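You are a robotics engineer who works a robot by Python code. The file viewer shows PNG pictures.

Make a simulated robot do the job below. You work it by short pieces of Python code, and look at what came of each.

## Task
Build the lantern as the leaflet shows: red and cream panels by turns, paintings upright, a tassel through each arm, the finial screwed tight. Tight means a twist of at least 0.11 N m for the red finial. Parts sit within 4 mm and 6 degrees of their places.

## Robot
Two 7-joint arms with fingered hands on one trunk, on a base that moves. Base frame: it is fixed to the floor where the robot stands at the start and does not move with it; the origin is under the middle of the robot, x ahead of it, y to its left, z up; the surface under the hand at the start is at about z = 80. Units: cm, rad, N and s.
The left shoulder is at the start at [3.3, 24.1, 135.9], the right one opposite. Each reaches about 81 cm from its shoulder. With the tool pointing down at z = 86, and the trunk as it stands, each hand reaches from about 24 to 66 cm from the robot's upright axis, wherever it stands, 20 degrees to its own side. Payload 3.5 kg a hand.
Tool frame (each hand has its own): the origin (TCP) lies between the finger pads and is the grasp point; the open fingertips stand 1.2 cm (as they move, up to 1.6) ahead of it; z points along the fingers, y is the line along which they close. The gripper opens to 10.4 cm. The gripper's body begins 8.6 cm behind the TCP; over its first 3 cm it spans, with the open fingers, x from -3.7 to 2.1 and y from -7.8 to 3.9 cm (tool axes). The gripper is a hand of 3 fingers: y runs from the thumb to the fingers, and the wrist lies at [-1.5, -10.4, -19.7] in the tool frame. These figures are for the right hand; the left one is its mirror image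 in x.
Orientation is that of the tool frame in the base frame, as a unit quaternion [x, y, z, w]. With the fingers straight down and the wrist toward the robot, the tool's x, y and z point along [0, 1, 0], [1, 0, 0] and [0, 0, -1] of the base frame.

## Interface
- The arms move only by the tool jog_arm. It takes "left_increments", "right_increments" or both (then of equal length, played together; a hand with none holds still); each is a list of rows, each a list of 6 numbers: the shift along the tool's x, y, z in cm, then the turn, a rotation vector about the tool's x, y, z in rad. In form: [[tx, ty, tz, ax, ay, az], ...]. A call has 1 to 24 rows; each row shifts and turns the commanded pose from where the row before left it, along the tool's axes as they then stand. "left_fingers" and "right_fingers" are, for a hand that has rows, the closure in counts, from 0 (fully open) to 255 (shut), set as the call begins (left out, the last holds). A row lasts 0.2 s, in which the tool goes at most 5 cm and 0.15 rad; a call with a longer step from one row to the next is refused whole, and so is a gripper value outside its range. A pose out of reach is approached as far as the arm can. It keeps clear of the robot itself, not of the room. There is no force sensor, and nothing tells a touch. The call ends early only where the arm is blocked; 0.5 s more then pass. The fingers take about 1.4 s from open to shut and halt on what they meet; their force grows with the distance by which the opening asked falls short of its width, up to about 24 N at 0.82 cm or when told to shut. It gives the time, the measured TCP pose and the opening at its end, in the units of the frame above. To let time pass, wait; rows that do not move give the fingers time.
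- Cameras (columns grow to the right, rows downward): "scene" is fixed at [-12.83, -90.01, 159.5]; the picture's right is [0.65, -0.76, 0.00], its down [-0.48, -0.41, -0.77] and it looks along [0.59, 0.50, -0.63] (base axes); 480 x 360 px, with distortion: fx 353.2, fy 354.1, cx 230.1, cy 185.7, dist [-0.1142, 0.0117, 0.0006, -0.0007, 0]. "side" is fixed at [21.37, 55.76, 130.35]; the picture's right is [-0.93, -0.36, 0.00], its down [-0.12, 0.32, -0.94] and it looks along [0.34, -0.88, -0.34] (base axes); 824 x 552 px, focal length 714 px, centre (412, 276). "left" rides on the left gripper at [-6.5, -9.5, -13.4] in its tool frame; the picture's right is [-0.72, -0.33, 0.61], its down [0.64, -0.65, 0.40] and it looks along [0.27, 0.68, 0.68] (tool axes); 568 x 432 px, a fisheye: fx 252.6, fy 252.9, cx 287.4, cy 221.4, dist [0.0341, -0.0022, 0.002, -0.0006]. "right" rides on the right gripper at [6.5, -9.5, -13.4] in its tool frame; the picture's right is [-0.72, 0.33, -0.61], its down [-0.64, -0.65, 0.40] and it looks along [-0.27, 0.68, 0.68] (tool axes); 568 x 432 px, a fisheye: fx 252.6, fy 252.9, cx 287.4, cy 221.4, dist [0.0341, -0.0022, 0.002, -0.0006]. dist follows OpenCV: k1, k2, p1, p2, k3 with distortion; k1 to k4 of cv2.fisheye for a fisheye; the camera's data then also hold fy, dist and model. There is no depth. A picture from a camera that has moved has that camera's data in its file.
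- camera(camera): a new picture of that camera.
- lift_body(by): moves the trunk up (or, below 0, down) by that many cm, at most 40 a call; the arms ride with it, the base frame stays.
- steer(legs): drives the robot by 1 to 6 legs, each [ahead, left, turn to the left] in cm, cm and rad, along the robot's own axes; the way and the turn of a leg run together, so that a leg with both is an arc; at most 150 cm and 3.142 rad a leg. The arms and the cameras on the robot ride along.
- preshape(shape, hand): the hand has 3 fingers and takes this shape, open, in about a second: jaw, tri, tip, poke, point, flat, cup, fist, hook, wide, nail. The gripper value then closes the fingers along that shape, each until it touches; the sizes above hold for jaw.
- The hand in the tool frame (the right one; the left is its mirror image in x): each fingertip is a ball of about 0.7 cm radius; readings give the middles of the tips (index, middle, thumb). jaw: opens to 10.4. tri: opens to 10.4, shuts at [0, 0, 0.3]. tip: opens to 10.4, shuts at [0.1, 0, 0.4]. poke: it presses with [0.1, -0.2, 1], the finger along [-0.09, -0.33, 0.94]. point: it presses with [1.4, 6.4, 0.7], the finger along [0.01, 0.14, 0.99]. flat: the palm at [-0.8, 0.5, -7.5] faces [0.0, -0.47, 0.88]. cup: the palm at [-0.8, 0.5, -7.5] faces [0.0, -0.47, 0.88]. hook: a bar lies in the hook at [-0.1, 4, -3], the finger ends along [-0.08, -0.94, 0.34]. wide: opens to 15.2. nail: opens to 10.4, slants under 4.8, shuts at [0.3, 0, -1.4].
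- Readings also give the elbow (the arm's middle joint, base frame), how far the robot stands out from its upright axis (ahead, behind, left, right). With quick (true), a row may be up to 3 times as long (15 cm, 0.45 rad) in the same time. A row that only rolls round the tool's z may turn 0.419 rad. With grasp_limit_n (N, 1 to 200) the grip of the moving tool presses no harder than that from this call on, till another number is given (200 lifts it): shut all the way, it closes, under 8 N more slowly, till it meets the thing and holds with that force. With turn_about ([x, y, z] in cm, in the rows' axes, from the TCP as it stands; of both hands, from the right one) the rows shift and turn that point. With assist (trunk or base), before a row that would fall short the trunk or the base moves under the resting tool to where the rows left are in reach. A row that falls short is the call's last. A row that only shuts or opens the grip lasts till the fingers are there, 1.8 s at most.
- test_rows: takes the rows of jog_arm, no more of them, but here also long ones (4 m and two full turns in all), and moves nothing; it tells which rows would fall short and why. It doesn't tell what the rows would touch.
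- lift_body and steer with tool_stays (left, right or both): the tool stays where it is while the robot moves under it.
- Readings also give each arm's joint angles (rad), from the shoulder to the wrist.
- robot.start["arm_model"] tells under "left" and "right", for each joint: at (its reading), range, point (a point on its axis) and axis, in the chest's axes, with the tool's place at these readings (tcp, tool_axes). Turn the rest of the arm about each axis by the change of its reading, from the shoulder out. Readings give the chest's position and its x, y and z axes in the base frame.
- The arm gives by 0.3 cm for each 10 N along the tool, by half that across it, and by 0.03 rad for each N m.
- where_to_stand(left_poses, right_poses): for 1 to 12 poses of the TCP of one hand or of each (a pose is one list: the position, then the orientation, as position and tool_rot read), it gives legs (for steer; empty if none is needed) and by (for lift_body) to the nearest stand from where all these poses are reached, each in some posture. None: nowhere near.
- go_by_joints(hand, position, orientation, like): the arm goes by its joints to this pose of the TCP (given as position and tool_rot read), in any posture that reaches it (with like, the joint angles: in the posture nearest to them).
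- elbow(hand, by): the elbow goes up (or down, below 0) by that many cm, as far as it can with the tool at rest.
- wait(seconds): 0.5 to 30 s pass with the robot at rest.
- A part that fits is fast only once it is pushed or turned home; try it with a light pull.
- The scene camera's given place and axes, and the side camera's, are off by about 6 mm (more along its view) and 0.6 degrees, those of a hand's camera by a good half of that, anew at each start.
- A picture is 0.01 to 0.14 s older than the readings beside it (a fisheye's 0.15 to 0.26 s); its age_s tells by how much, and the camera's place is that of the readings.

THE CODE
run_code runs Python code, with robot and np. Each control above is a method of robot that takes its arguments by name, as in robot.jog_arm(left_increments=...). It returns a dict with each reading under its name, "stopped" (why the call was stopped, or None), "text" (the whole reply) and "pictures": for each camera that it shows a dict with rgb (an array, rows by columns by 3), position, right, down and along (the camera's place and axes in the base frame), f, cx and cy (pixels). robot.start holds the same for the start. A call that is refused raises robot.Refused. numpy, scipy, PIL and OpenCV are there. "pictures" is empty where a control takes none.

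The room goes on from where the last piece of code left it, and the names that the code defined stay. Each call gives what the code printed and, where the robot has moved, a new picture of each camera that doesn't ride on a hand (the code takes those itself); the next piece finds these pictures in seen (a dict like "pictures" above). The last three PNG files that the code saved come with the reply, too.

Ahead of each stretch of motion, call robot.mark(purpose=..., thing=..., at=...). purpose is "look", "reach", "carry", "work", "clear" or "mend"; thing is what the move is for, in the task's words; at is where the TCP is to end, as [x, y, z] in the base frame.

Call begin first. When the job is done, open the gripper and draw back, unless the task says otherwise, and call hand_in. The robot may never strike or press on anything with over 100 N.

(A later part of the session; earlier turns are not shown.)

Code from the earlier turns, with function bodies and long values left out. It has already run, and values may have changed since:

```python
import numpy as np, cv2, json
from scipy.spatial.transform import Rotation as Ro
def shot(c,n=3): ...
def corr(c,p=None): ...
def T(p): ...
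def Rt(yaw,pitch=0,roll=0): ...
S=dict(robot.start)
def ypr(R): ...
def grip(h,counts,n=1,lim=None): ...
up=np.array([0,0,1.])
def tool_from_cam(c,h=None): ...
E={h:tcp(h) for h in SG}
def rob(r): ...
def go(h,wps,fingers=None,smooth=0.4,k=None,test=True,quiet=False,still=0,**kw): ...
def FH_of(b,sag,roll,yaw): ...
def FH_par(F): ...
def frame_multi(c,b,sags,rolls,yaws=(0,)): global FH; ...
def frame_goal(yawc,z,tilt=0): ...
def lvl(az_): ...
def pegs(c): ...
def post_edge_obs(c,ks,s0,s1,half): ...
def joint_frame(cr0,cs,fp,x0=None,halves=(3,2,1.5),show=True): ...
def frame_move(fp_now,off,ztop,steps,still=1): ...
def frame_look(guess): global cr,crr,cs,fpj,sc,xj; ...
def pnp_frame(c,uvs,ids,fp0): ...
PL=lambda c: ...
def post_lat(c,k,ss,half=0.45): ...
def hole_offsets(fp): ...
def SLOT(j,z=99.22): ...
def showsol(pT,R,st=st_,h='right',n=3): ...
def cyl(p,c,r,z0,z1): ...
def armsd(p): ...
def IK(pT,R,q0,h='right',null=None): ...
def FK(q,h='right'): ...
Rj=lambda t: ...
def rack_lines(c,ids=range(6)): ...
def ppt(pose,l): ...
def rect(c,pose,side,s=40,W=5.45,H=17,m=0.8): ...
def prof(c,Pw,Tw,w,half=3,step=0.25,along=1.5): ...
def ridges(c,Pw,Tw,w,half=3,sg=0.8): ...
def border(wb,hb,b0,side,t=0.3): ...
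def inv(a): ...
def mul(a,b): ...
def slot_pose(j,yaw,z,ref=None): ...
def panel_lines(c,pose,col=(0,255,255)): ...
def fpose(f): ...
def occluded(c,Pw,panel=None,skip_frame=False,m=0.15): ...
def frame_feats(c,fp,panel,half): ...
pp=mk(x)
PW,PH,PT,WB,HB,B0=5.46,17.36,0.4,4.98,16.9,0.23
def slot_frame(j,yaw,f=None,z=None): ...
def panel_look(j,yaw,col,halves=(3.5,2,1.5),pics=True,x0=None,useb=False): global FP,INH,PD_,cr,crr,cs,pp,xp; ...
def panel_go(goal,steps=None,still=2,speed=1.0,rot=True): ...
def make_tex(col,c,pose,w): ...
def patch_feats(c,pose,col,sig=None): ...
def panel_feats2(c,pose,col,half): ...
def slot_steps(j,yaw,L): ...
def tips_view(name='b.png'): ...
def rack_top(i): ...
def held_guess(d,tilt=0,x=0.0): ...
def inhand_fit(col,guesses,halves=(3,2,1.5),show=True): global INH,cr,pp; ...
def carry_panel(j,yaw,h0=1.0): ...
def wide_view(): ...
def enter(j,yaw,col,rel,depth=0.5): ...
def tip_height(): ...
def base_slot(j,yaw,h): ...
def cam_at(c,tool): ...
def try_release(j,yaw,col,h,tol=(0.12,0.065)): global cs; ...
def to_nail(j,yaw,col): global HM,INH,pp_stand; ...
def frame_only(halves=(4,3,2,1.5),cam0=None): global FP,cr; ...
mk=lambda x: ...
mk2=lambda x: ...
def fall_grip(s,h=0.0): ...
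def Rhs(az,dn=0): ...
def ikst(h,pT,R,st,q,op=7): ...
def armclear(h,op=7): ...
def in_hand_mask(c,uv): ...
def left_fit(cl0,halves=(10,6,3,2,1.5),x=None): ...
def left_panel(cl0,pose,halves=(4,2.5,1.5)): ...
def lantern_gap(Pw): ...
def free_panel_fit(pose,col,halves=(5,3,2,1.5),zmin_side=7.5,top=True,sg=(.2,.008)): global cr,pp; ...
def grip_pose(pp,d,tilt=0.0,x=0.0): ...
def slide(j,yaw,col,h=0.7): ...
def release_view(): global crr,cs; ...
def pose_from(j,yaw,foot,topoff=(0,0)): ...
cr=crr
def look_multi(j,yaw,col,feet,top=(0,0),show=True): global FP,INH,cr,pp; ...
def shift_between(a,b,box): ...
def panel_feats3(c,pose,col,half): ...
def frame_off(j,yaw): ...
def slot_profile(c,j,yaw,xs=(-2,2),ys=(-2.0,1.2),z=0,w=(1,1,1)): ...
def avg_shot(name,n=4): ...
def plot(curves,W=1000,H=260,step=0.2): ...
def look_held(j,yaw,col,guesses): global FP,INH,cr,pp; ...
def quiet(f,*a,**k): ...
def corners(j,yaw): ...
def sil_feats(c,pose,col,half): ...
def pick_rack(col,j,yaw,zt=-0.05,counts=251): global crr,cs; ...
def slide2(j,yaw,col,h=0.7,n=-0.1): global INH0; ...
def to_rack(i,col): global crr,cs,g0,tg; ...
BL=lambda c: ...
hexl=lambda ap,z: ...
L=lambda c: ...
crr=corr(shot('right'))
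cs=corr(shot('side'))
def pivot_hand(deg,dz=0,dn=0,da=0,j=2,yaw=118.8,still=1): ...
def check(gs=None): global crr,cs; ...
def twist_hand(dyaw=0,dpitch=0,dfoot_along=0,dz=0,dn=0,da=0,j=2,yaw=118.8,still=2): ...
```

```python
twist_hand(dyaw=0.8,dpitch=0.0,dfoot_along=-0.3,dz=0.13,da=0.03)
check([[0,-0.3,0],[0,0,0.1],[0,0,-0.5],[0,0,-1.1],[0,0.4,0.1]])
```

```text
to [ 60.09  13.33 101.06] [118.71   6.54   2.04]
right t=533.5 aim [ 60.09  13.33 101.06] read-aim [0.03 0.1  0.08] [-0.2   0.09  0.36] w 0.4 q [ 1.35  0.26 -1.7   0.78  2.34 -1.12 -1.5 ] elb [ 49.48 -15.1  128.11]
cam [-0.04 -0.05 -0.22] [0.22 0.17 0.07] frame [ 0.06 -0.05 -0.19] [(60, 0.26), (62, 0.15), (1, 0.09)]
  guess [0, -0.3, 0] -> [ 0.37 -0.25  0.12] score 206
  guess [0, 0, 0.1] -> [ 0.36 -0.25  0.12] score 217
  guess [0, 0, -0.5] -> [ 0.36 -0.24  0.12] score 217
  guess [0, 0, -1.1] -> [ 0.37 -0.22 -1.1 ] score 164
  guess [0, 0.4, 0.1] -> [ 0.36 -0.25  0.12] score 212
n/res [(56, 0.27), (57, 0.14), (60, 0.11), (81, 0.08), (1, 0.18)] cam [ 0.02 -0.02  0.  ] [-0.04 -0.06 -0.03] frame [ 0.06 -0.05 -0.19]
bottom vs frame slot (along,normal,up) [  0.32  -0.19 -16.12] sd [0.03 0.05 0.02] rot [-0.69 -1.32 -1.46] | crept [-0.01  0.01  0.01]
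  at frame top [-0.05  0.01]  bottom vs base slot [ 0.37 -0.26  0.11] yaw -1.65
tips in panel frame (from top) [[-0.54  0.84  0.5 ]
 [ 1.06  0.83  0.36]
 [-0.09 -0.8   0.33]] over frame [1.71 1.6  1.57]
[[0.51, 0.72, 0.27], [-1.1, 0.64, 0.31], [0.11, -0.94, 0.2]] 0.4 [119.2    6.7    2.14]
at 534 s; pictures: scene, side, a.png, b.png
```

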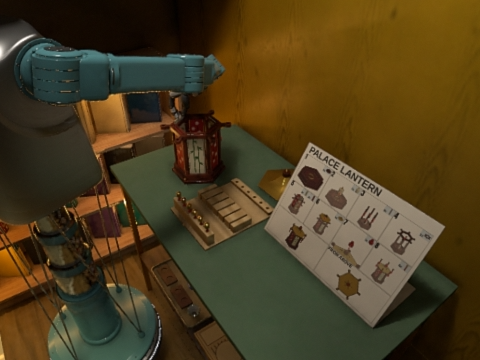

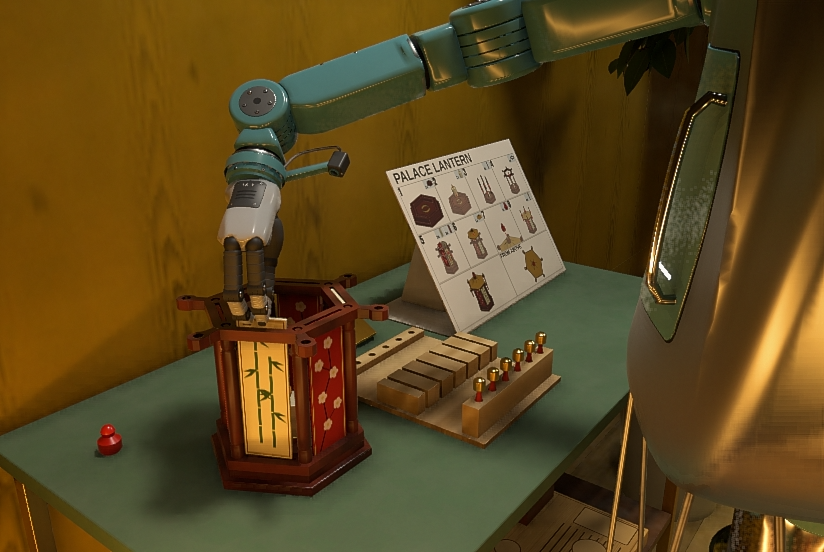

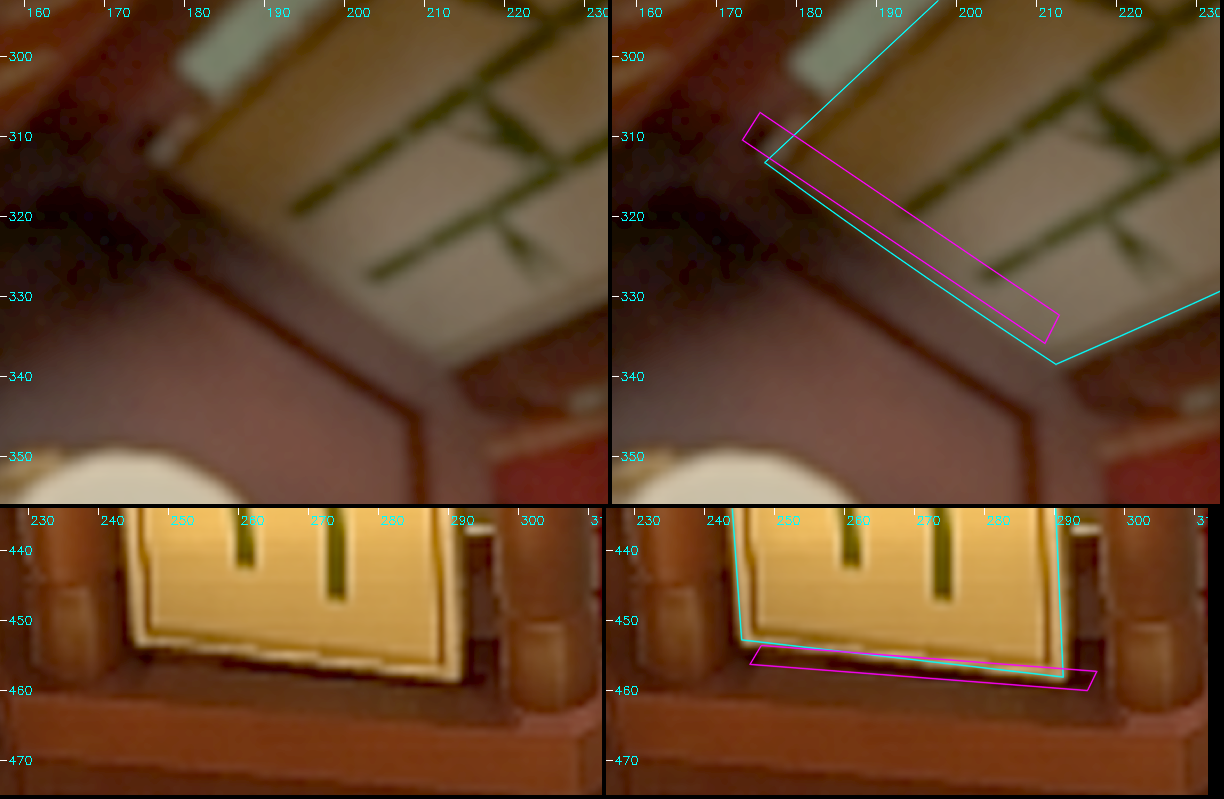

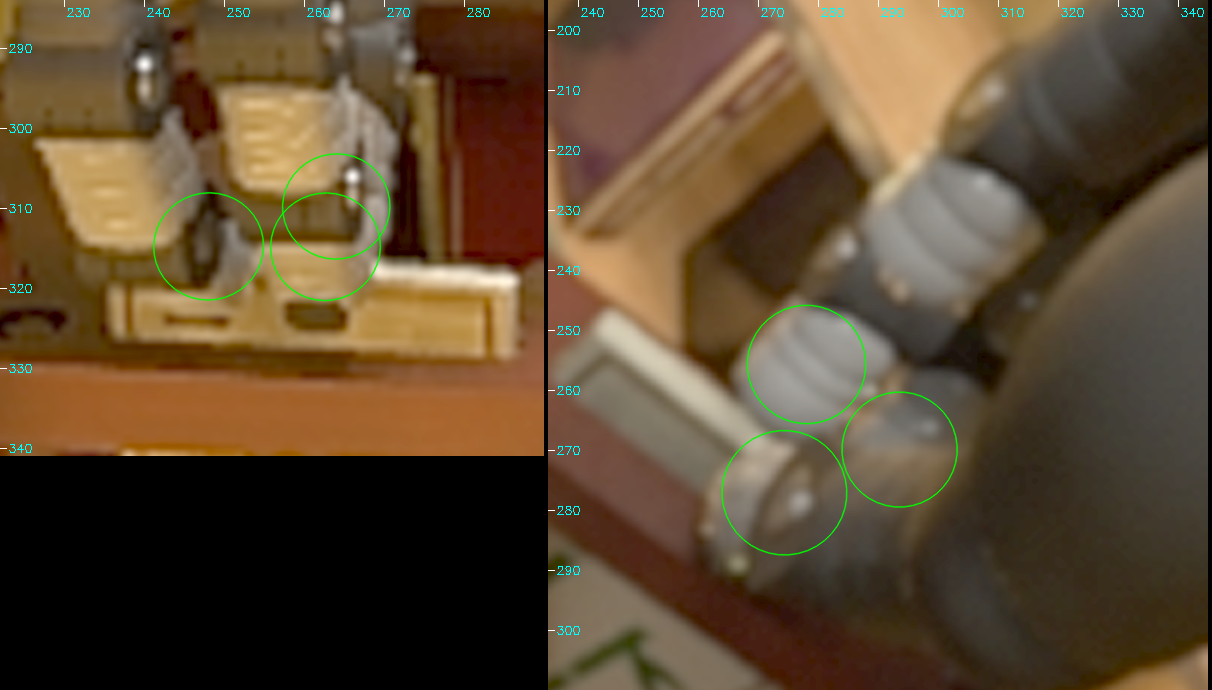

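```python
twist_hand(dyaw=0.0,dpitch=0.4,dfoot_along=-0.1,dz=-0.02,da=-0.3,dn=0.06,still=1)
check([[0,-0.3,0],[0,0,0.1],[0,0,-0.5],[0,0,-1.1],[0,0.4,0.1]])
```

```text
to [ 59.77  13.18 101.08] [119.16   7.1    2.48]
right t=534.8 aim [ 59.77  13.18 101.08] read-aim [0.02 0.18 0.09] [-0.4  -0.17 -0.12] w 0.34 q [ 1.35  0.27 -1.7   0.81  2.34 -1.11 -1.49] elb [ 49.33 -15.49 128.16]
cam [-0.2  -0.05  0.01] [0.23 0.25 0.  ] frame [-0.09 -0.    0.16] [(54, 0.21), (59, 0.17), (1, 0.1)]
  guess [0, -0.3, 0] -> [ 0.38 -0.43  0.11] score 209
  guess [0, 0, 0.1] -> [ 0.38 -0.42  0.11] score 204
  guess [0, 0, -0.5] -> [ 0.38 -0.42  0.11] score 212
  guess [0, 0, -1.1] -> [ 0.39 -0.38 -1.22] score 153
  guess [0, 0.4, 0.1] -> [ 0.37 -0.41  0.12] score 210
n/res [(52, 0.23), (58, 0.16), (61, 0.09), (82, 0.1), (1, 0.46)] cam [ 0.01 -0.01  0.  ] [-0.01 -0.03 -0.01] frame [-0.1   0.    0.16]
bottom vs frame slot (along,normal,up) [  0.48  -0.47 -16.12] sd [0.03 0.04 0.02] rot [-1.86 -2.29 -1.09] | crept [-0.  0.  0.]
  at frame top [-0.16  0.05]  bottom vs base slot [ 0.38 -0.43  0.11] yaw -0.93
tips in panel frame (from top) [[-0.54  0.84  0.49]
 [ 1.02  0.8   0.26]
 [-0.11 -0.81  0.28]] over frame [1.66 1.49 1.51]
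[[0.51, 0.72, 0.27], [-1.06, 0.63, 0.36], [0.11, -0.94, 0.2]] 0.34 [119.01   6.71   2.48]
at 535 s; pictures: scene, side, a.png, b.png
```

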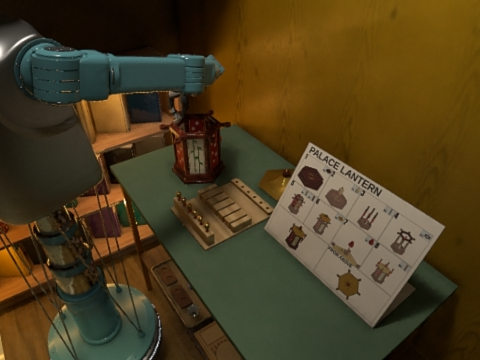

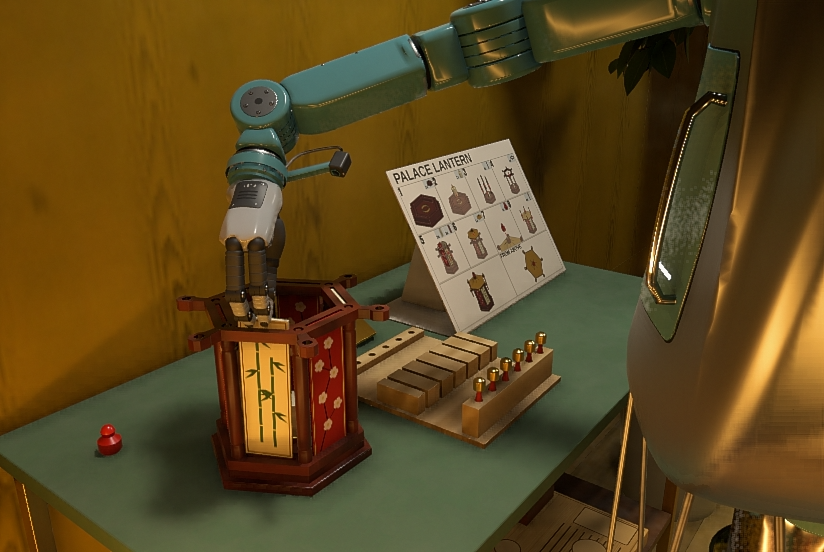

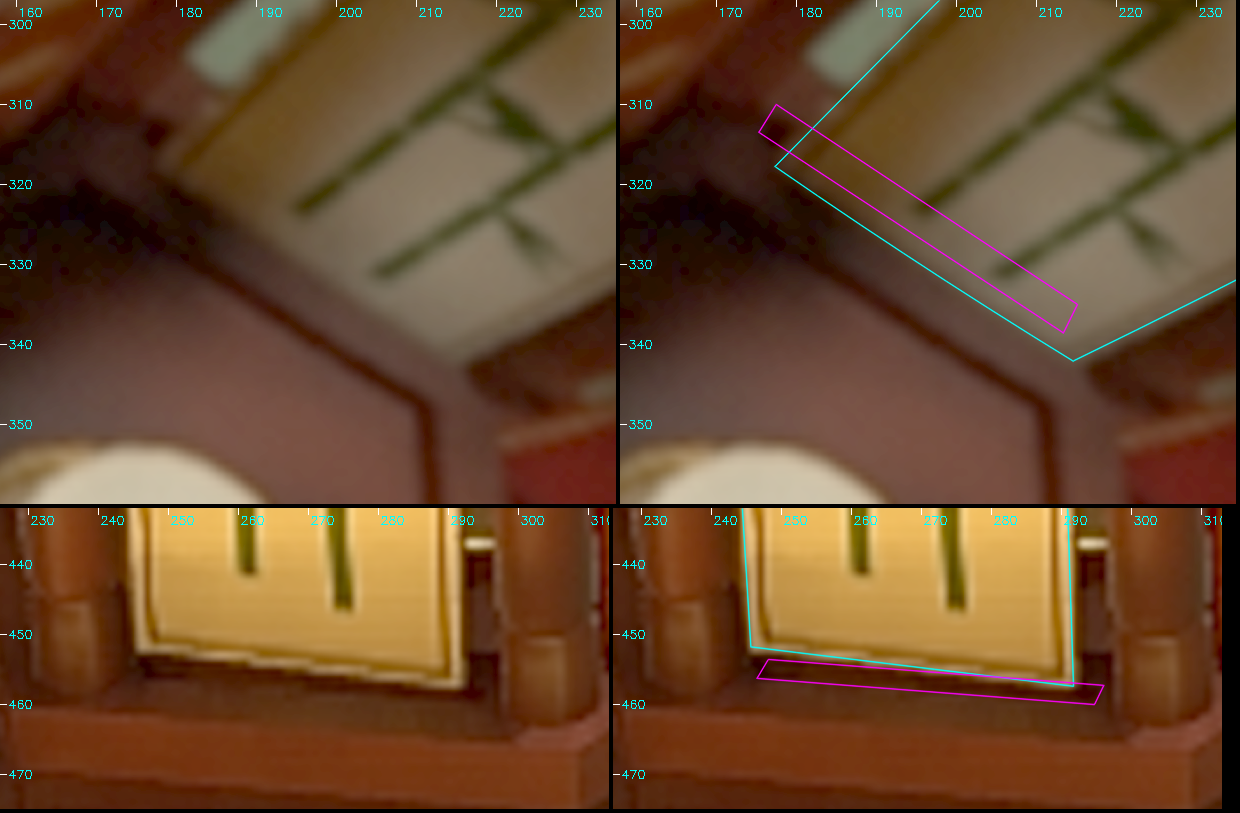

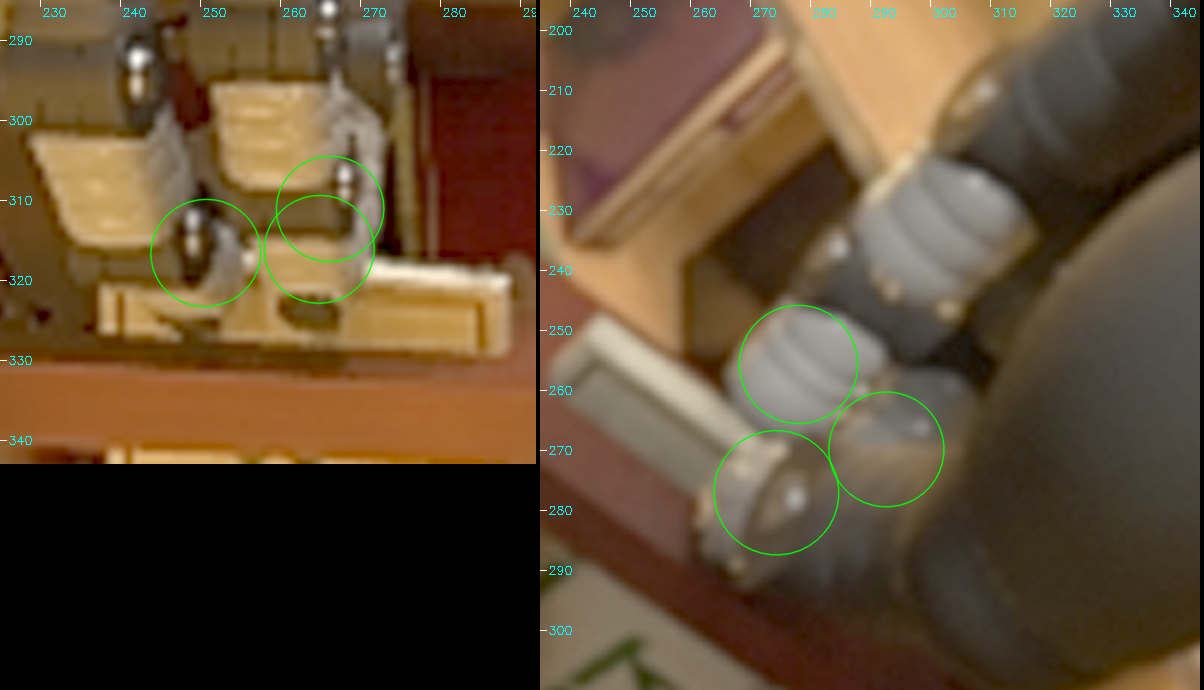

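```python
bs=base_slot(2,118.8,0)
tgt=ppt(bs,np.array([0.02,0.02,0]))[0]; tgt[2]=100.78
E['right']=tool_from_cam(cr); e=E['right']
Rn=Rt(116.8,4.5,1.0); print(ypr(Rn),T(tgt))
mid=T(tgt).copy(); mid[2]=101.05
go('right',[(mid,Rn,0.25,0.02),(T(tgt),Rn,0.2,0.02)],fingers=240,smooth=0.1,still=1,k=0)
check([[0.3,-0.4,0],[0,0,0.0],[0,0,-1.1],[0.3,-0.8,0],[0.2,0.4,0.0]])
```

```text
[116.8   4.5   1. ] [ 60.14  13.25 100.78]
right t=536.1 aim [ 60.14  13.25 100.78] read-aim [0.21 0.12 0.1 ] [0.08 0.06 0.12] w 0.55 q [ 1.37  0.3  -1.72  0.88  2.3  -1.03 -1.42] elb [ 49.46 -16.3  128.43]
cam [-0.06 -0.03  0.07] [0.12 0.03 0.05] frame [ 0.08 -0.12 -0.27] [(56, 0.2), (62, 0.14), (2, 0.33)]
  guess [0.3, -0.4, 0] -> [ 0.37 -0.4   0.04] score 216
  guess [0, 0, 0.0] -> [0.06 0.44 0.19] score 173
  guess [0, 0, -1.1] -> [ 0.02  0.54 -1.08] score 135
  guess [0.3, -0.8, 0] -> [ 0.37 -0.4   0.04] score 209
  guess [0.2, 0.4, 0.0] -> [ 0.37 -0.4   0.03] score 208
n/res [(48, 0.18), (60, 0.13), (57, 0.08), (81, 0.09), (2, 0.29)] cam [-0.01 -0.    0.02] [-0.02 -0.   -0.02] frame [ 0.09 -0.12 -0.3 ]
bottom vs frame slot (along,normal,up) [  0.32  -0.25 -16.2 ] sd [0.03 0.04 0.02] rot [-0.73 -0.68 -0.15] | crept [ 0.   -0.   -0.01]
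  at frame top [ 0.13 -0.04]  bottom vs base slot [ 0.37 -0.4   0.03] yaw -0.45
tips in panel frame (from top) [[-0.66  0.99  0.21]
 [ 1.    0.88  0.15]
 [-0.17 -0.85  0.22]] over frame [1.34 1.31 1.38]
[[0.57, 0.82, 0.4], [-1.09, 0.75, 0.4], [0.04, -1.0, 0.2]] 0.55 [116.83   4.82   0.92]
at 536 s; pictures: scene, side, a.png, b.png
```

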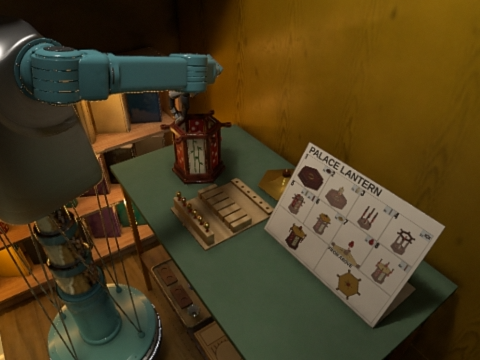

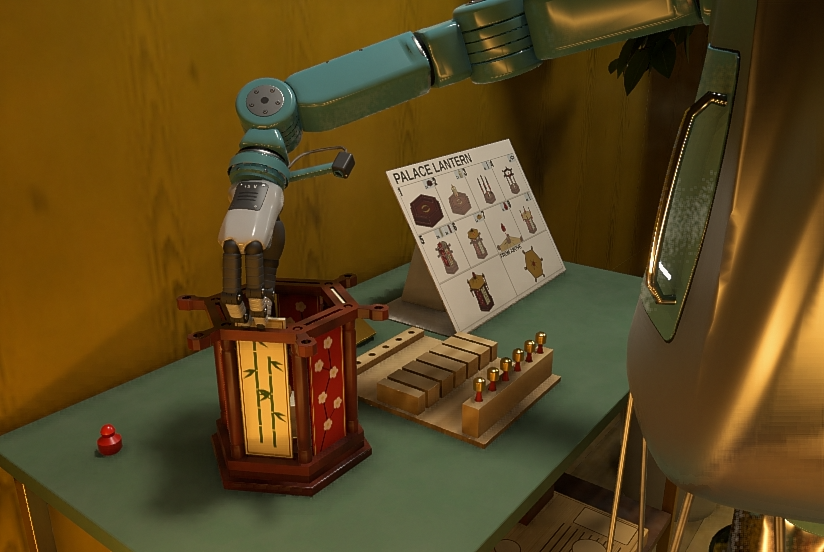

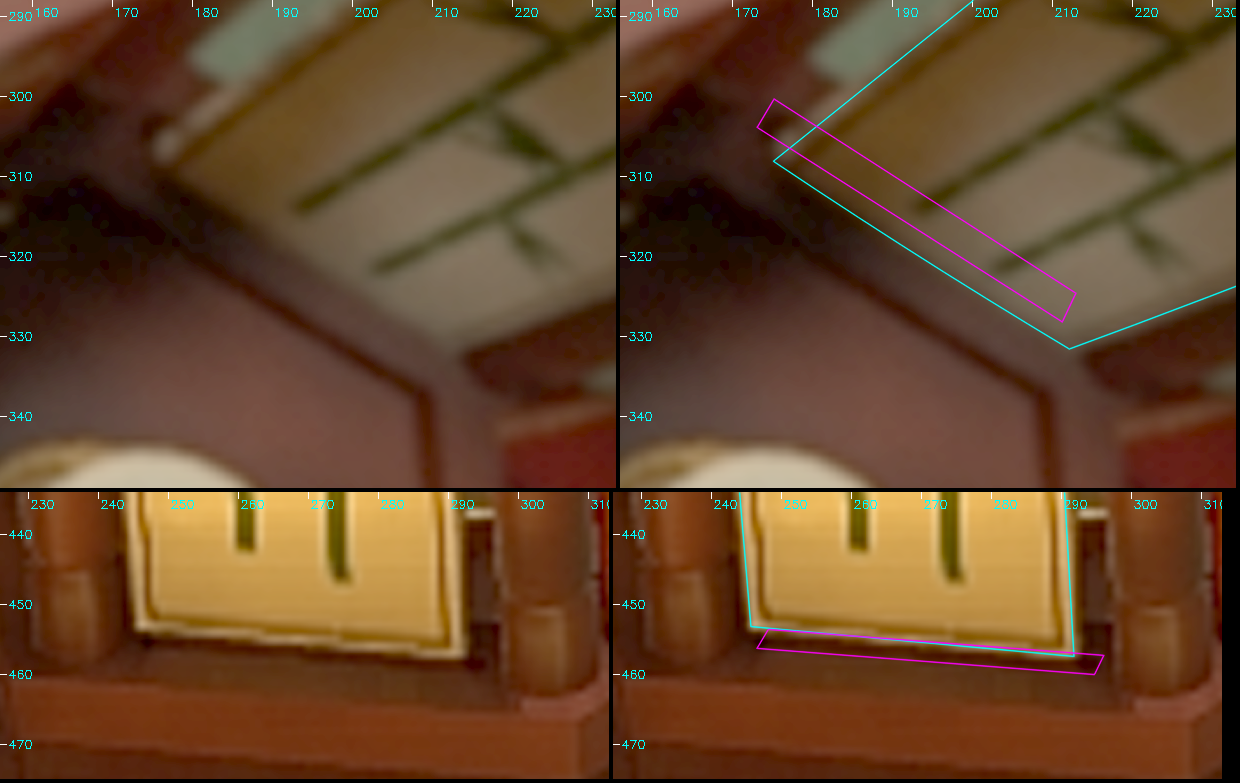

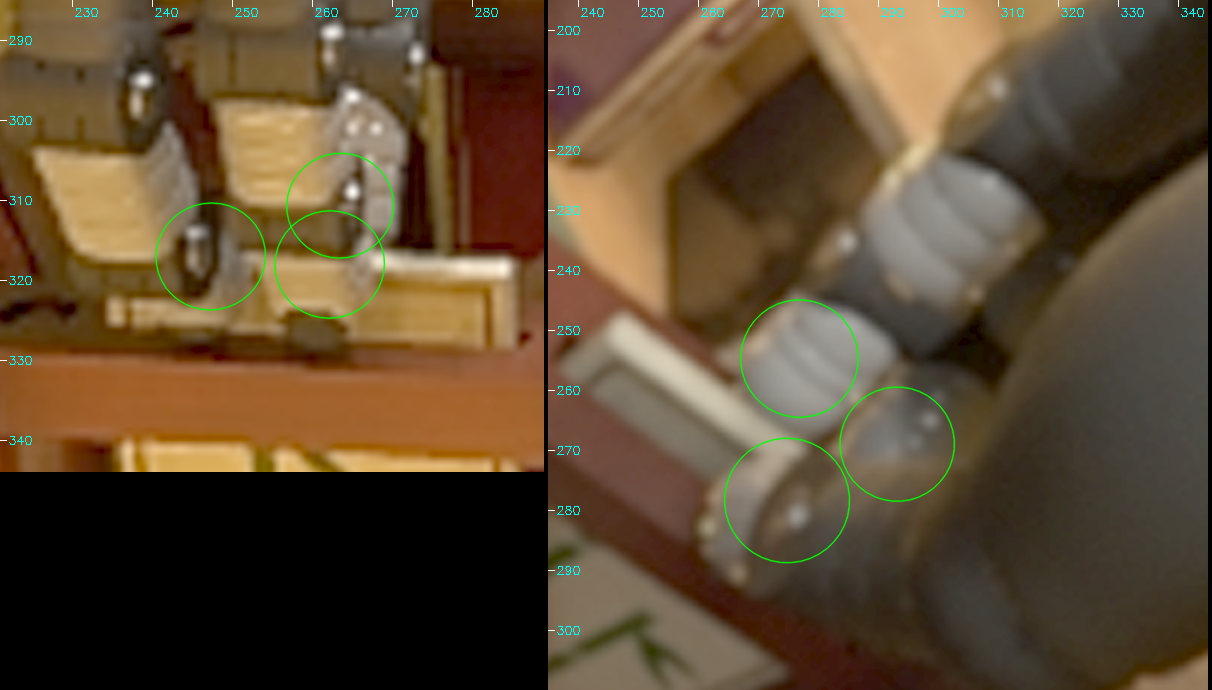

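```python
grip('right',251,n=2)
check([[0.3,-0.4,0],[0.1,0,0.0],[0,0,-1.1],[0.3,-0.8,0],[0.2,0.4,0.0]])
```

```text
right t=537.1 width 0.0 [[0.47, 0.57, 0.41], [-1.1, 0.6, 0.37], [-0.03, -0.61, 0.28]]
cam [-0.19  0.    0.06] [-0.01  0.55  0.39] frame [ 0.08 -0.19 -1.1 ] [(56, 0.24), (66, 0.12), (5, 0.4)]
  guess [0.3, -0.4, 0] -> [-0.19 -0.07  0.14] score 221
  guess [0.1, 0, 0.0] -> [-0.19 -0.08  0.13] score 213
  guess [0, 0, -1.1] -> [-0.27  0.06 -0.85] score 173
  guess [0.3, -0.8, 0] -> [-0.07 -0.4  -0.08] score 178
  guess [0.2, 0.4, 0.0] -> [-0.19 -0.08  0.14] score 214
n/res [(47, 0.19), (61, 0.12), (60, 0.1), (81, 0.09), (0, 0)] cam [-0.   -0.03  0.01] [-0.1  -0.02 -0.01] frame [ 0.08 -0.2  -1.18]
bottom vs frame slot (along,normal,up) [ -0.3    0.12 -16.1 ] sd [0.03 0.05 0.03] rot [ 0.3   1.39 -1.73] | crept [0. 0. 0.]
  at frame top [0.09 0.03]  bottom vs base slot [-0.19 -0.09  0.13] yaw -2.90
tips in panel frame (from top) [[-0.65  0.74 -0.12]
 [ 0.92  0.77 -0.05]
 [-0.14 -0.45 -0.08]] over frame [1.15 1.18 1.18]
[[0.47, 0.57, 0.41], [-1.1, 0.6, 0.37], [-0.03, -0.61, 0.28]] 0.0 [116.17   4.81   0.54]
at 537 s; pictures: scene, side, a.png, b.png
```

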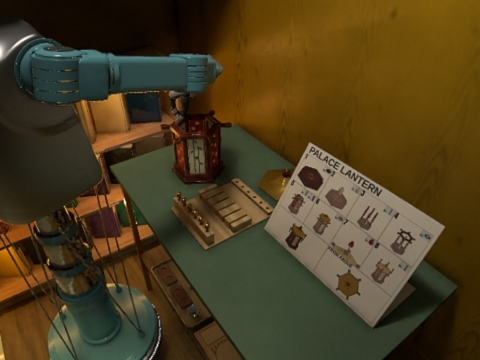

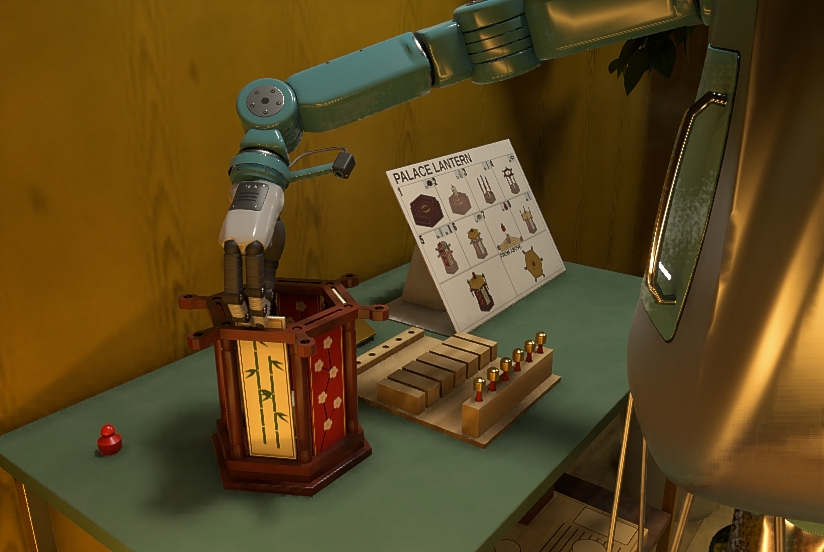

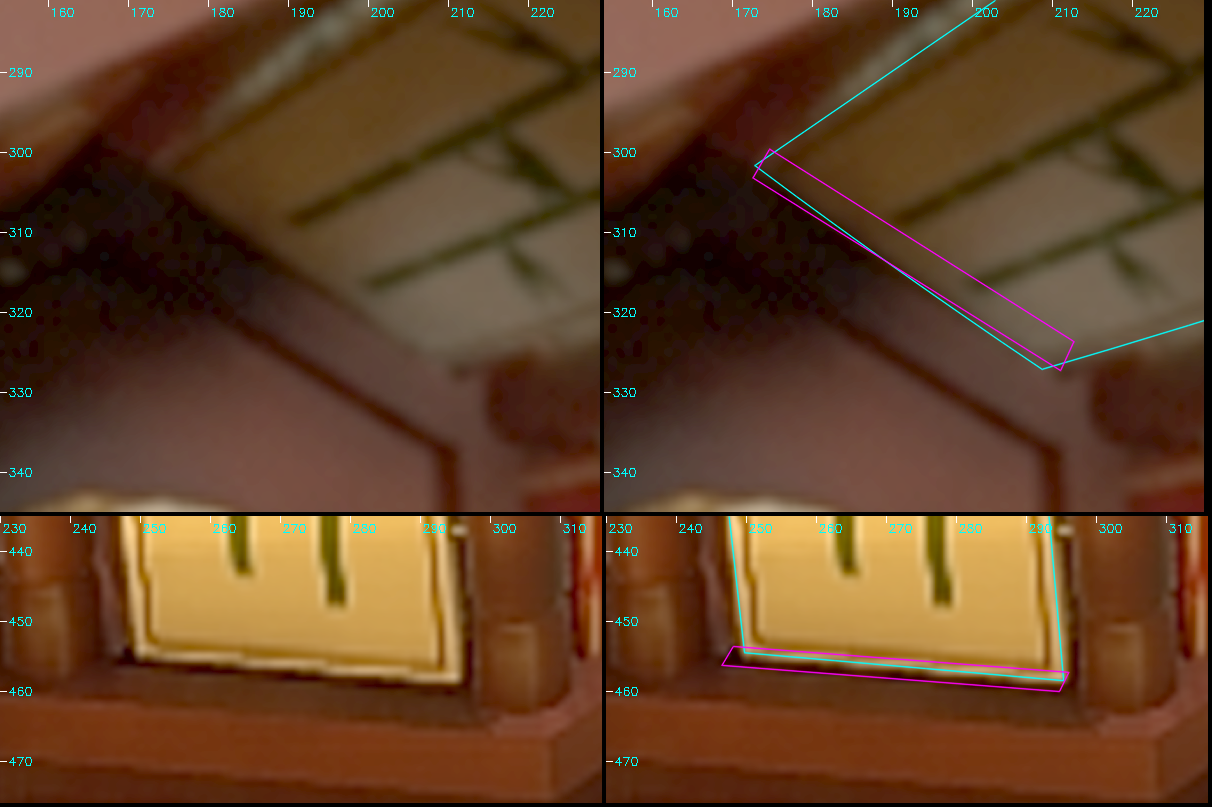

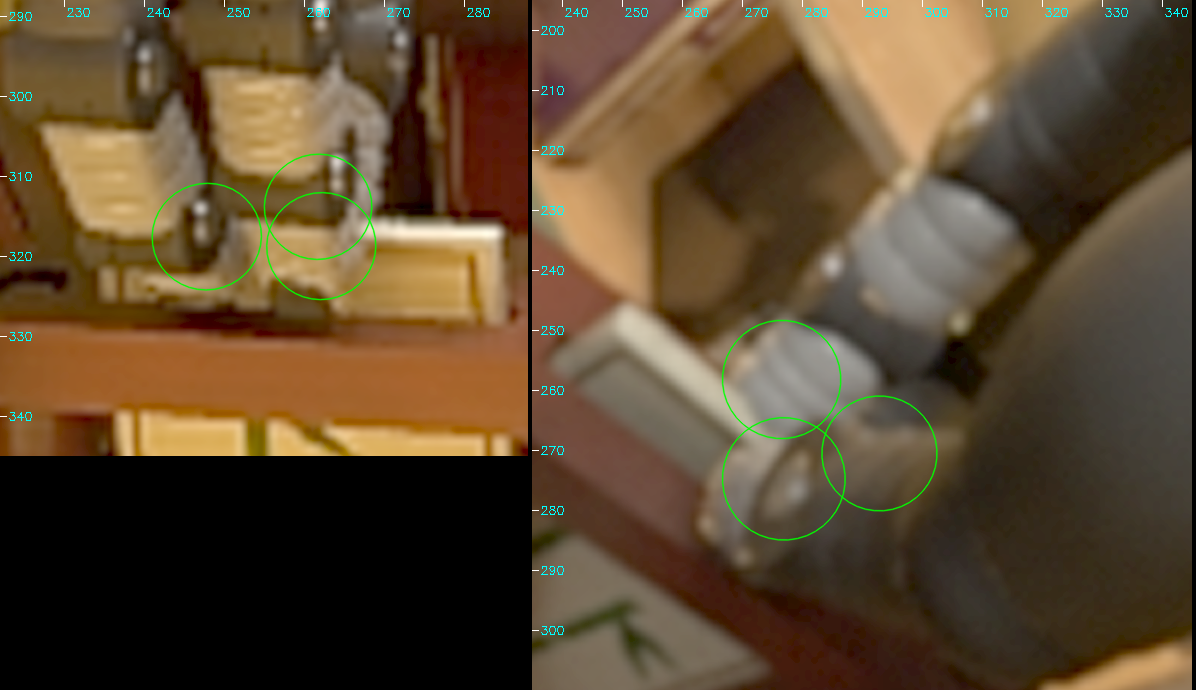

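```python
panel_go(pose_from(2,118.8,[0,-0.04,0.2],[0.03,-0.03]),still=1,speed=0.4)
check([[0,0,0.2],[0,-0.3,0.2],[0,0.3,0.2],[0,0,-1.1]])
```

```text
right t=538.3 aim [ 59.95  13.25 100.8 ] read-aim [0.1  0.13 0.16] [-0.69  0.28  0.49] w 0.0 q [ 1.37  0.3  -1.72  0.88  2.28 -1.05 -1.46] elb [ 49.57 -15.83 128.49]
cam [-0.26 -0.16 -0.02] [0.22 0.28 0.05] frame [ 0.04 -0.1  -0.04] [(62, 0.28), (62, 0.18), (2, 0.63)]
  guess [0, 0, 0.2] -> [-0.07 -0.31  0.23] score 214
  guess [0, -0.3, 0.2] -> [-0.07 -0.31  0.23] score 208
  guess [0, 0.3, 0.2] -> [-0.07 -0.31  0.23] score 211
  guess [0, 0, -1.1] -> [-0.11 -0.21 -1.04] score 165
n/res [(56, 0.19), (60, 0.17), (60, 0.09), (81, 0.11), (0, 0)] cam [-0.   -0.01  0.01] [-0.05 -0.   -0.01] frame [ 0.06 -0.1  -0.03]
bottom vs frame slot (along,normal,up) [ -0.07  -0.21 -16.01] sd [0.03 0.05 0.02] rot [-0.88 -0.04  0.67] | crept [ 0. -0. -0.]
  at frame top [-0.08  0.04]  bottom vs base slot [-0.06 -0.32  0.23] yaw 0.64
tips in panel frame (from top) [[-0.8   0.66 -0.04]
 [ 0.96  0.73  0.03]
 [-0.11 -0.49  0.  ]] over frame [1.3  1.37 1.36]
[[0.66, 0.53, 0.42], [-1.1, 0.6, 0.37], [-0.03, -0.61, 0.28]] 0.0 [119.61   4.32  -0.38]
at 538 s; pictures: scene, side, a.png, b.png
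```

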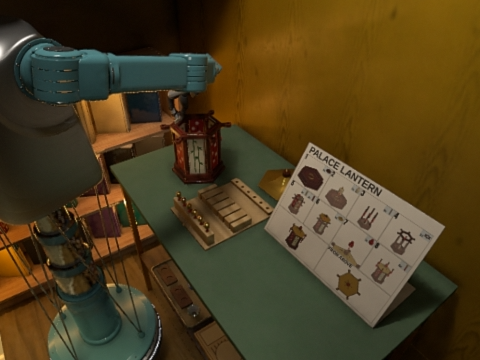

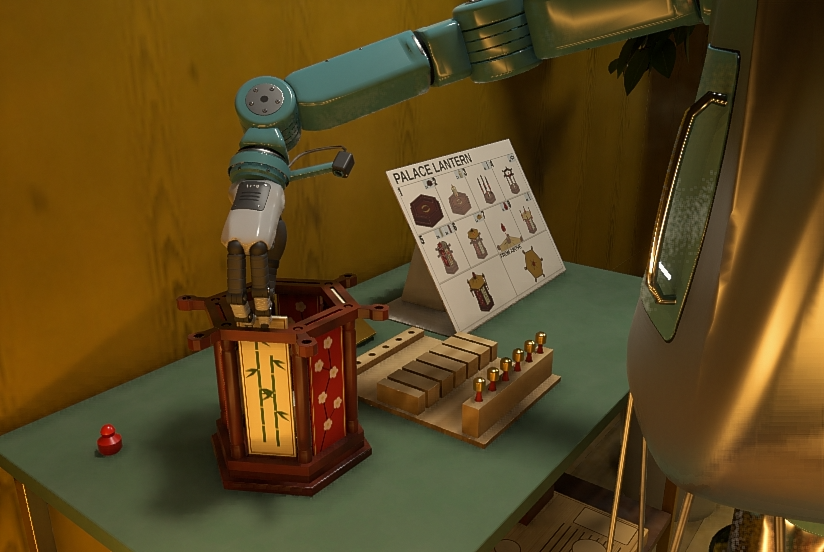

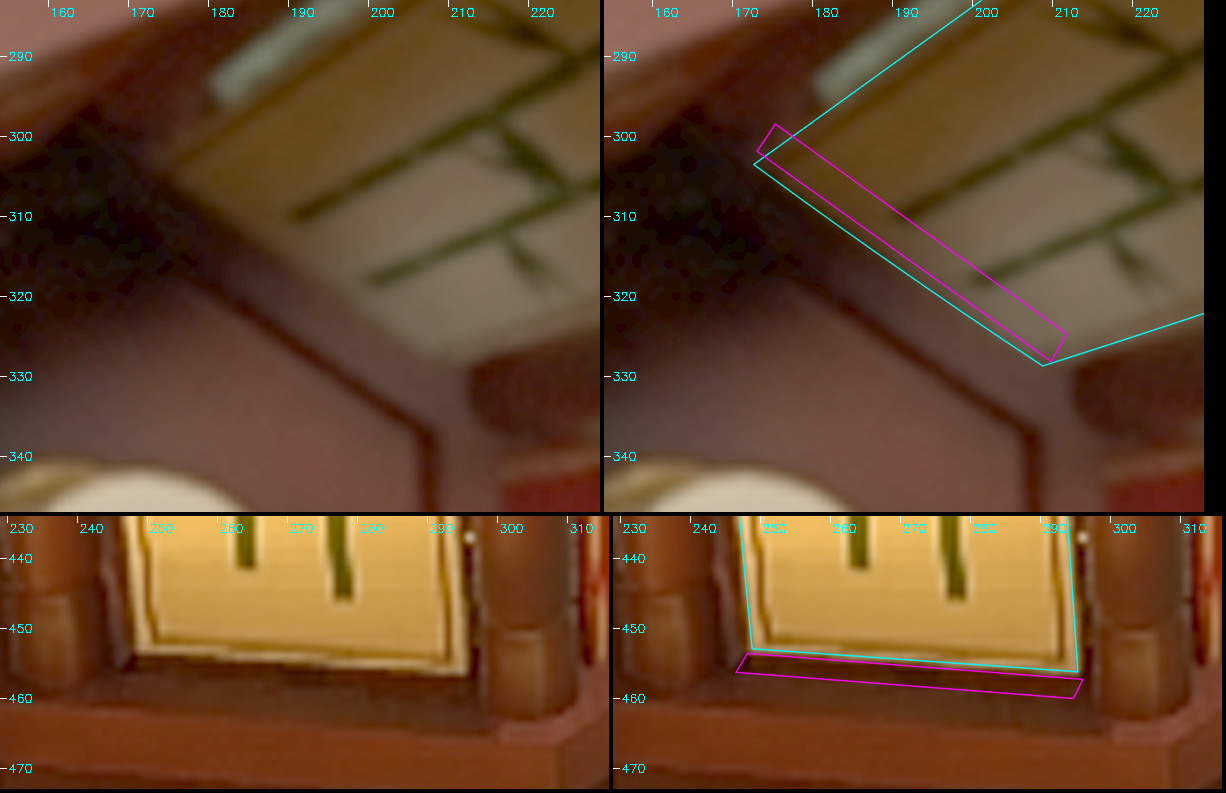

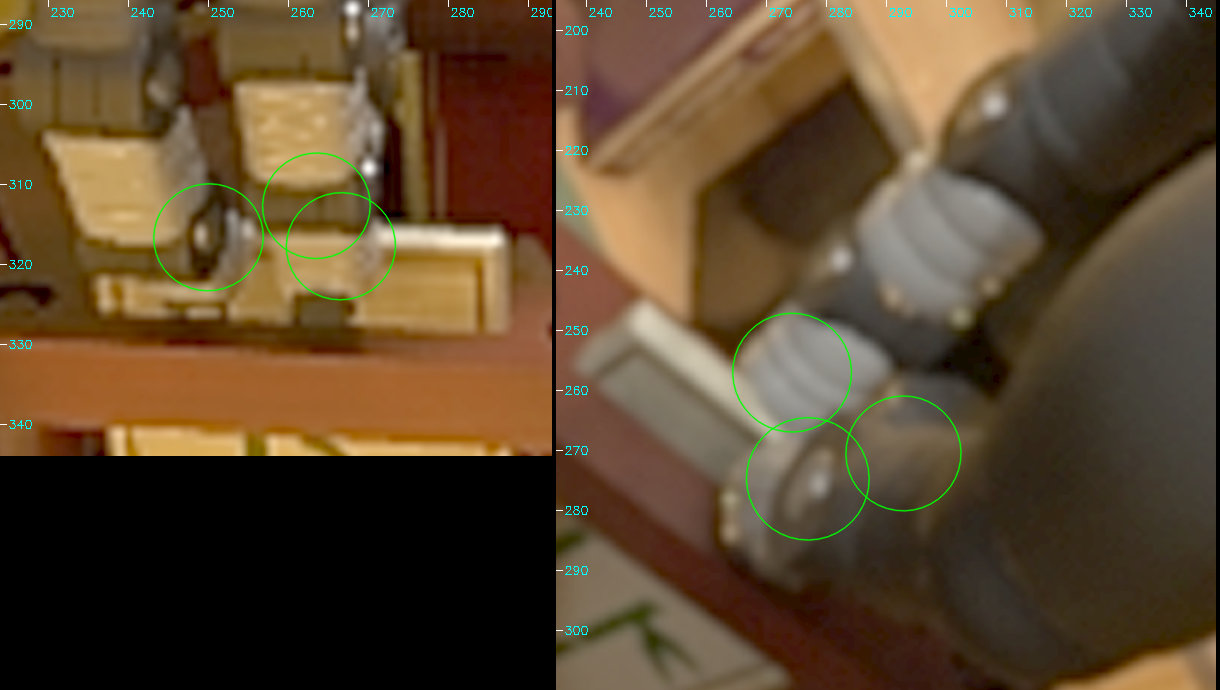

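```python
panel_go(pose_from(2,118.8,[0,-0.03,0.08],[0.02,-0.01]),still=1,speed=0.4)
check([[0,0,0.1],[0,-0.3,0.1],[0,0.3,0.1],[0,0,-1.1]])
```

```text
right t=539.0 aim [ 59.98  13.24 100.76] read-aim [0.17 0.13 0.11] [-0.2  -0.34  0.21] w 0.0 q [ 1.36  0.3  -1.71  0.88  2.29 -1.04 -1.46] elb [ 49.4  -16.3  128.22]
cam [-0.2   0.1  -0.07] [ 0.53  0.32 -0.06] frame [ 0.01 -0.05 -0.02] [(57, 0.22), (64, 0.15), (7, 0.25)]
  guess [0, 0, 0.1] -> [ 0.08 -0.04  0.1 ] score 217
  guess [0, -0.3, 0.1] -> [ 0.08 -0.04  0.1 ] score 219
  guess [0, 0.3, 0.1] -> [ 0.08 -0.04  0.1 ] score 223
  guess [0, 0, -1.1] -> [ 0.02  0.12 -0.82] score 170
n/res [(51, 0.17), (61, 0.12), (59, 0.07), (81, 0.1), (0, 0)] cam [ 0.01 -0.02  0.01] [-0.1  -0.04  0.  ] frame [ 0.03 -0.06 -0.03]
bottom vs frame slot (along,normal,up) [  0.09   0.01 -16.14] sd [0.03 0.05 0.03] rot [-0.22 -0.14  0.24] | crept [-0.    0.01  0.  ]
  at frame top [0.06 0.07]  bottom vs base slot [ 0.09 -0.06  0.09] yaw 0.21
tips in panel frame (from top) [[-0.79  0.66 -0.04]
 [ 0.97  0.74  0.03]
 [-0.1  -0.48  0.  ]] over frame [1.17 1.24 1.22]
[[0.66, 0.53, 0.42], [-1.1, 0.6, 0.37], [-0.03, -0.61, 0.28]] 0.0 [119.38   4.9   -0.47]
at 539 s; pictures: scene, side, a.png, b.png
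```

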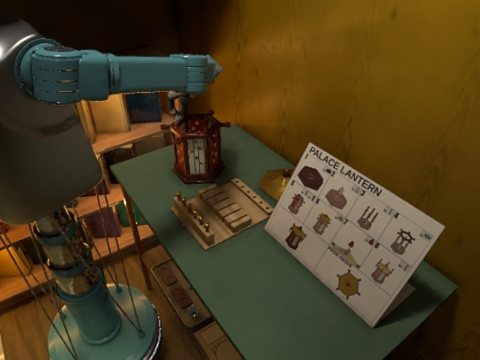

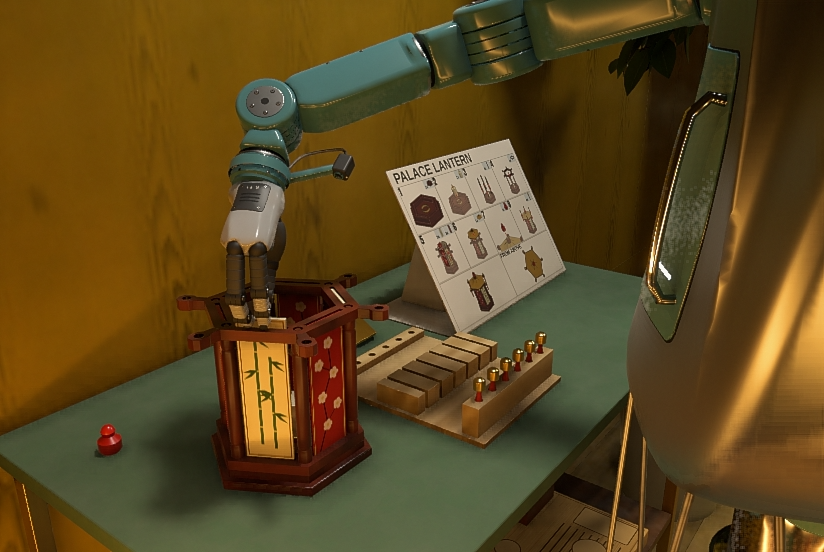

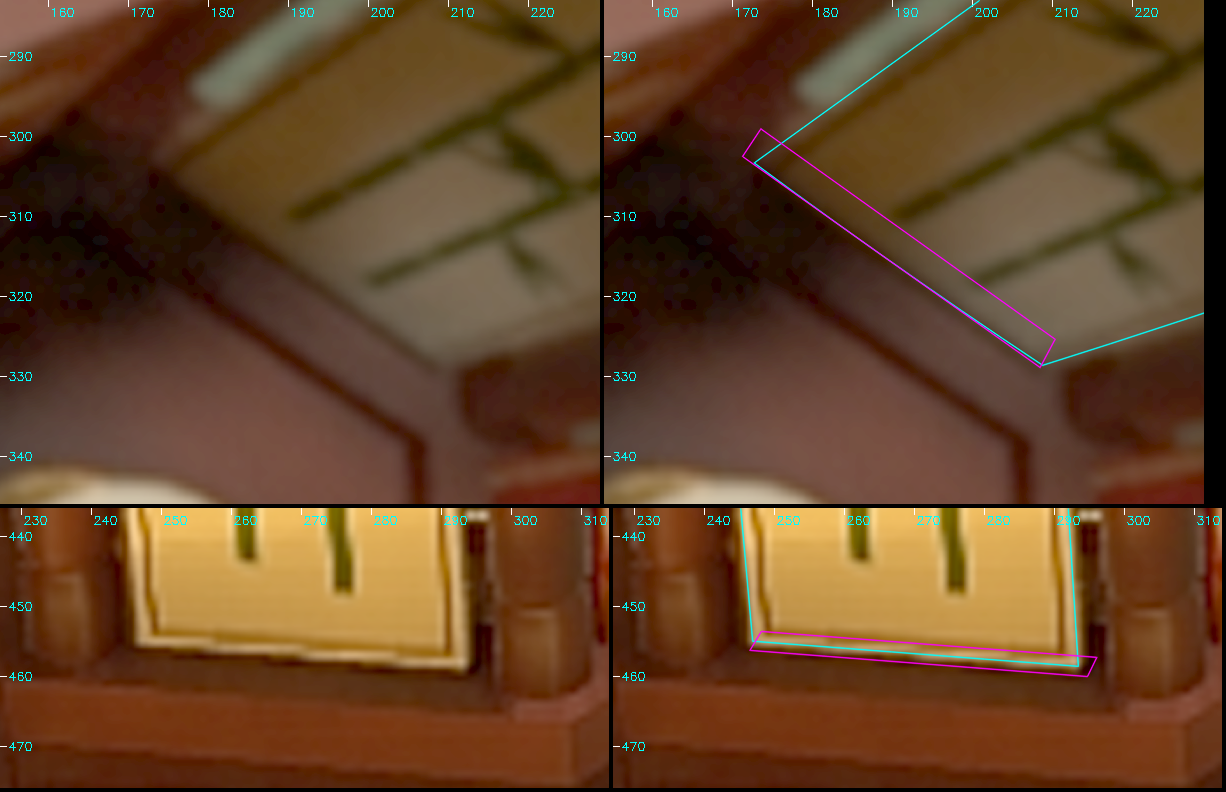

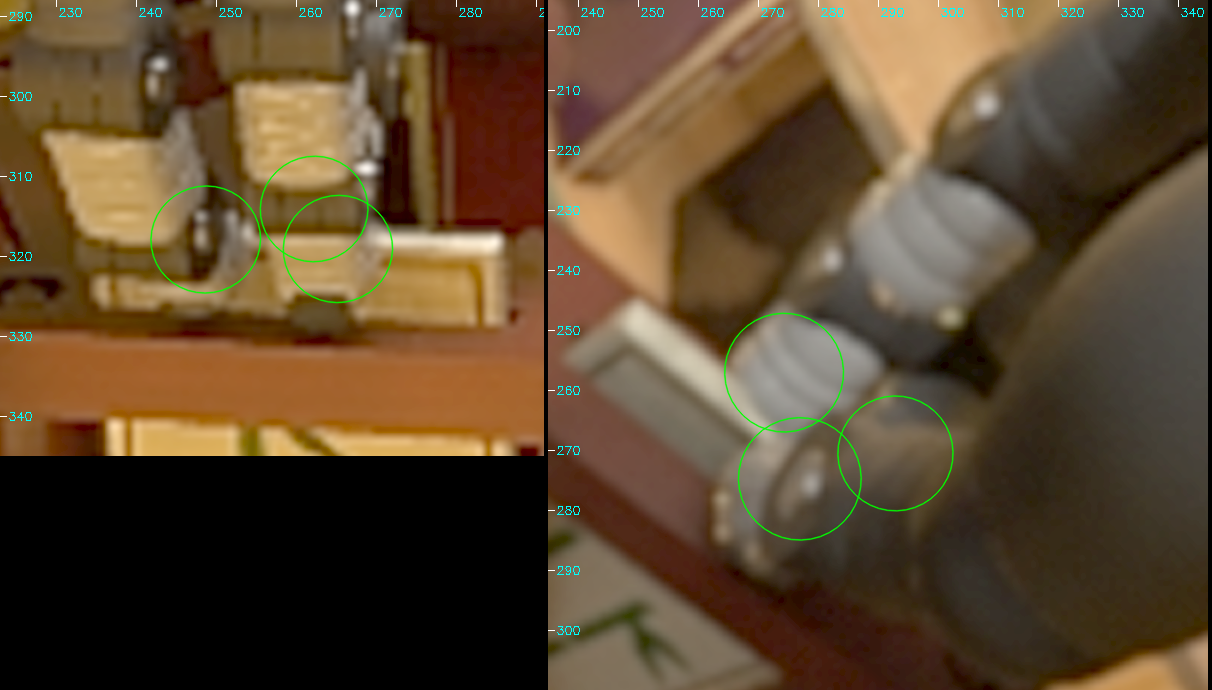

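```python
panel_go(pose_from(2,118.8,[0.02,-0.03,-0.06],[0.0,0.0]),still=1,speed=0.3,rot=False)
check([[0,0,0.0],[0,-0.3,0.0],[0,0.3,0.0],[0,0,-1.1]])
```

```text
right t=539.7 aim [ 59.93  13.27 100.62] read-aim [0.15 0.09 0.27] [-0.09 -0.07 -0.19] w 0.0 q [ 1.36  0.3  -1.71  0.89  2.29 -1.04 -1.46] elb [ 49.44 -16.61 128.45]
cam [-0.25  0.09 -0.09] [ 0.52  0.19 -0.01] frame [-0.06 -0.05  0.07] [(56, 0.26), (63, 0.13), (5, 0.24)]
  guess [0, 0, 0.0] -> [-0.01  0.05  0.08] score 214
  guess [0, -0.3, 0.0] -> [0.01 0.01 0.06] score 217
  guess [0, 0.3, 0.0] -> [-0.01  0.05  0.08] score 213
  guess [0, 0, -1.1] -> [-0.08  0.24 -0.72] score 163
n/res [(50, 0.21), (60, 0.11), (57, 0.09), (81, 0.09), (0, 0)] cam [ 0.02 -0.02 -0.  ] [-0.06 -0.04  0.01] frame [-0.06 -0.06  0.06]
bottom vs frame slot (along,normal,up) [  0.1    0.02 -16.18] sd [0.03 0.05 0.02] rot [-0.16 -0.13  0.09] | crept [-0.01  0.01  0.01]
  at frame top [0.06 0.07]  bottom vs base slot [ 0.01 -0.    0.06] yaw 0.16
tips in panel frame (from top) [[-0.87  0.67  0.05]
 [ 0.97  0.73  0.05]
 [-0.09 -0.49  0.02]] over frame [1.22 1.23 1.21]
[[0.74, 0.55, 0.36], [-1.1, 0.6, 0.37], [-0.03, -0.61, 0.28]] 0.0 [119.45   5.08  -0.4 ]
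at 540 s; pictures: scene, side, a.png, b.png
```

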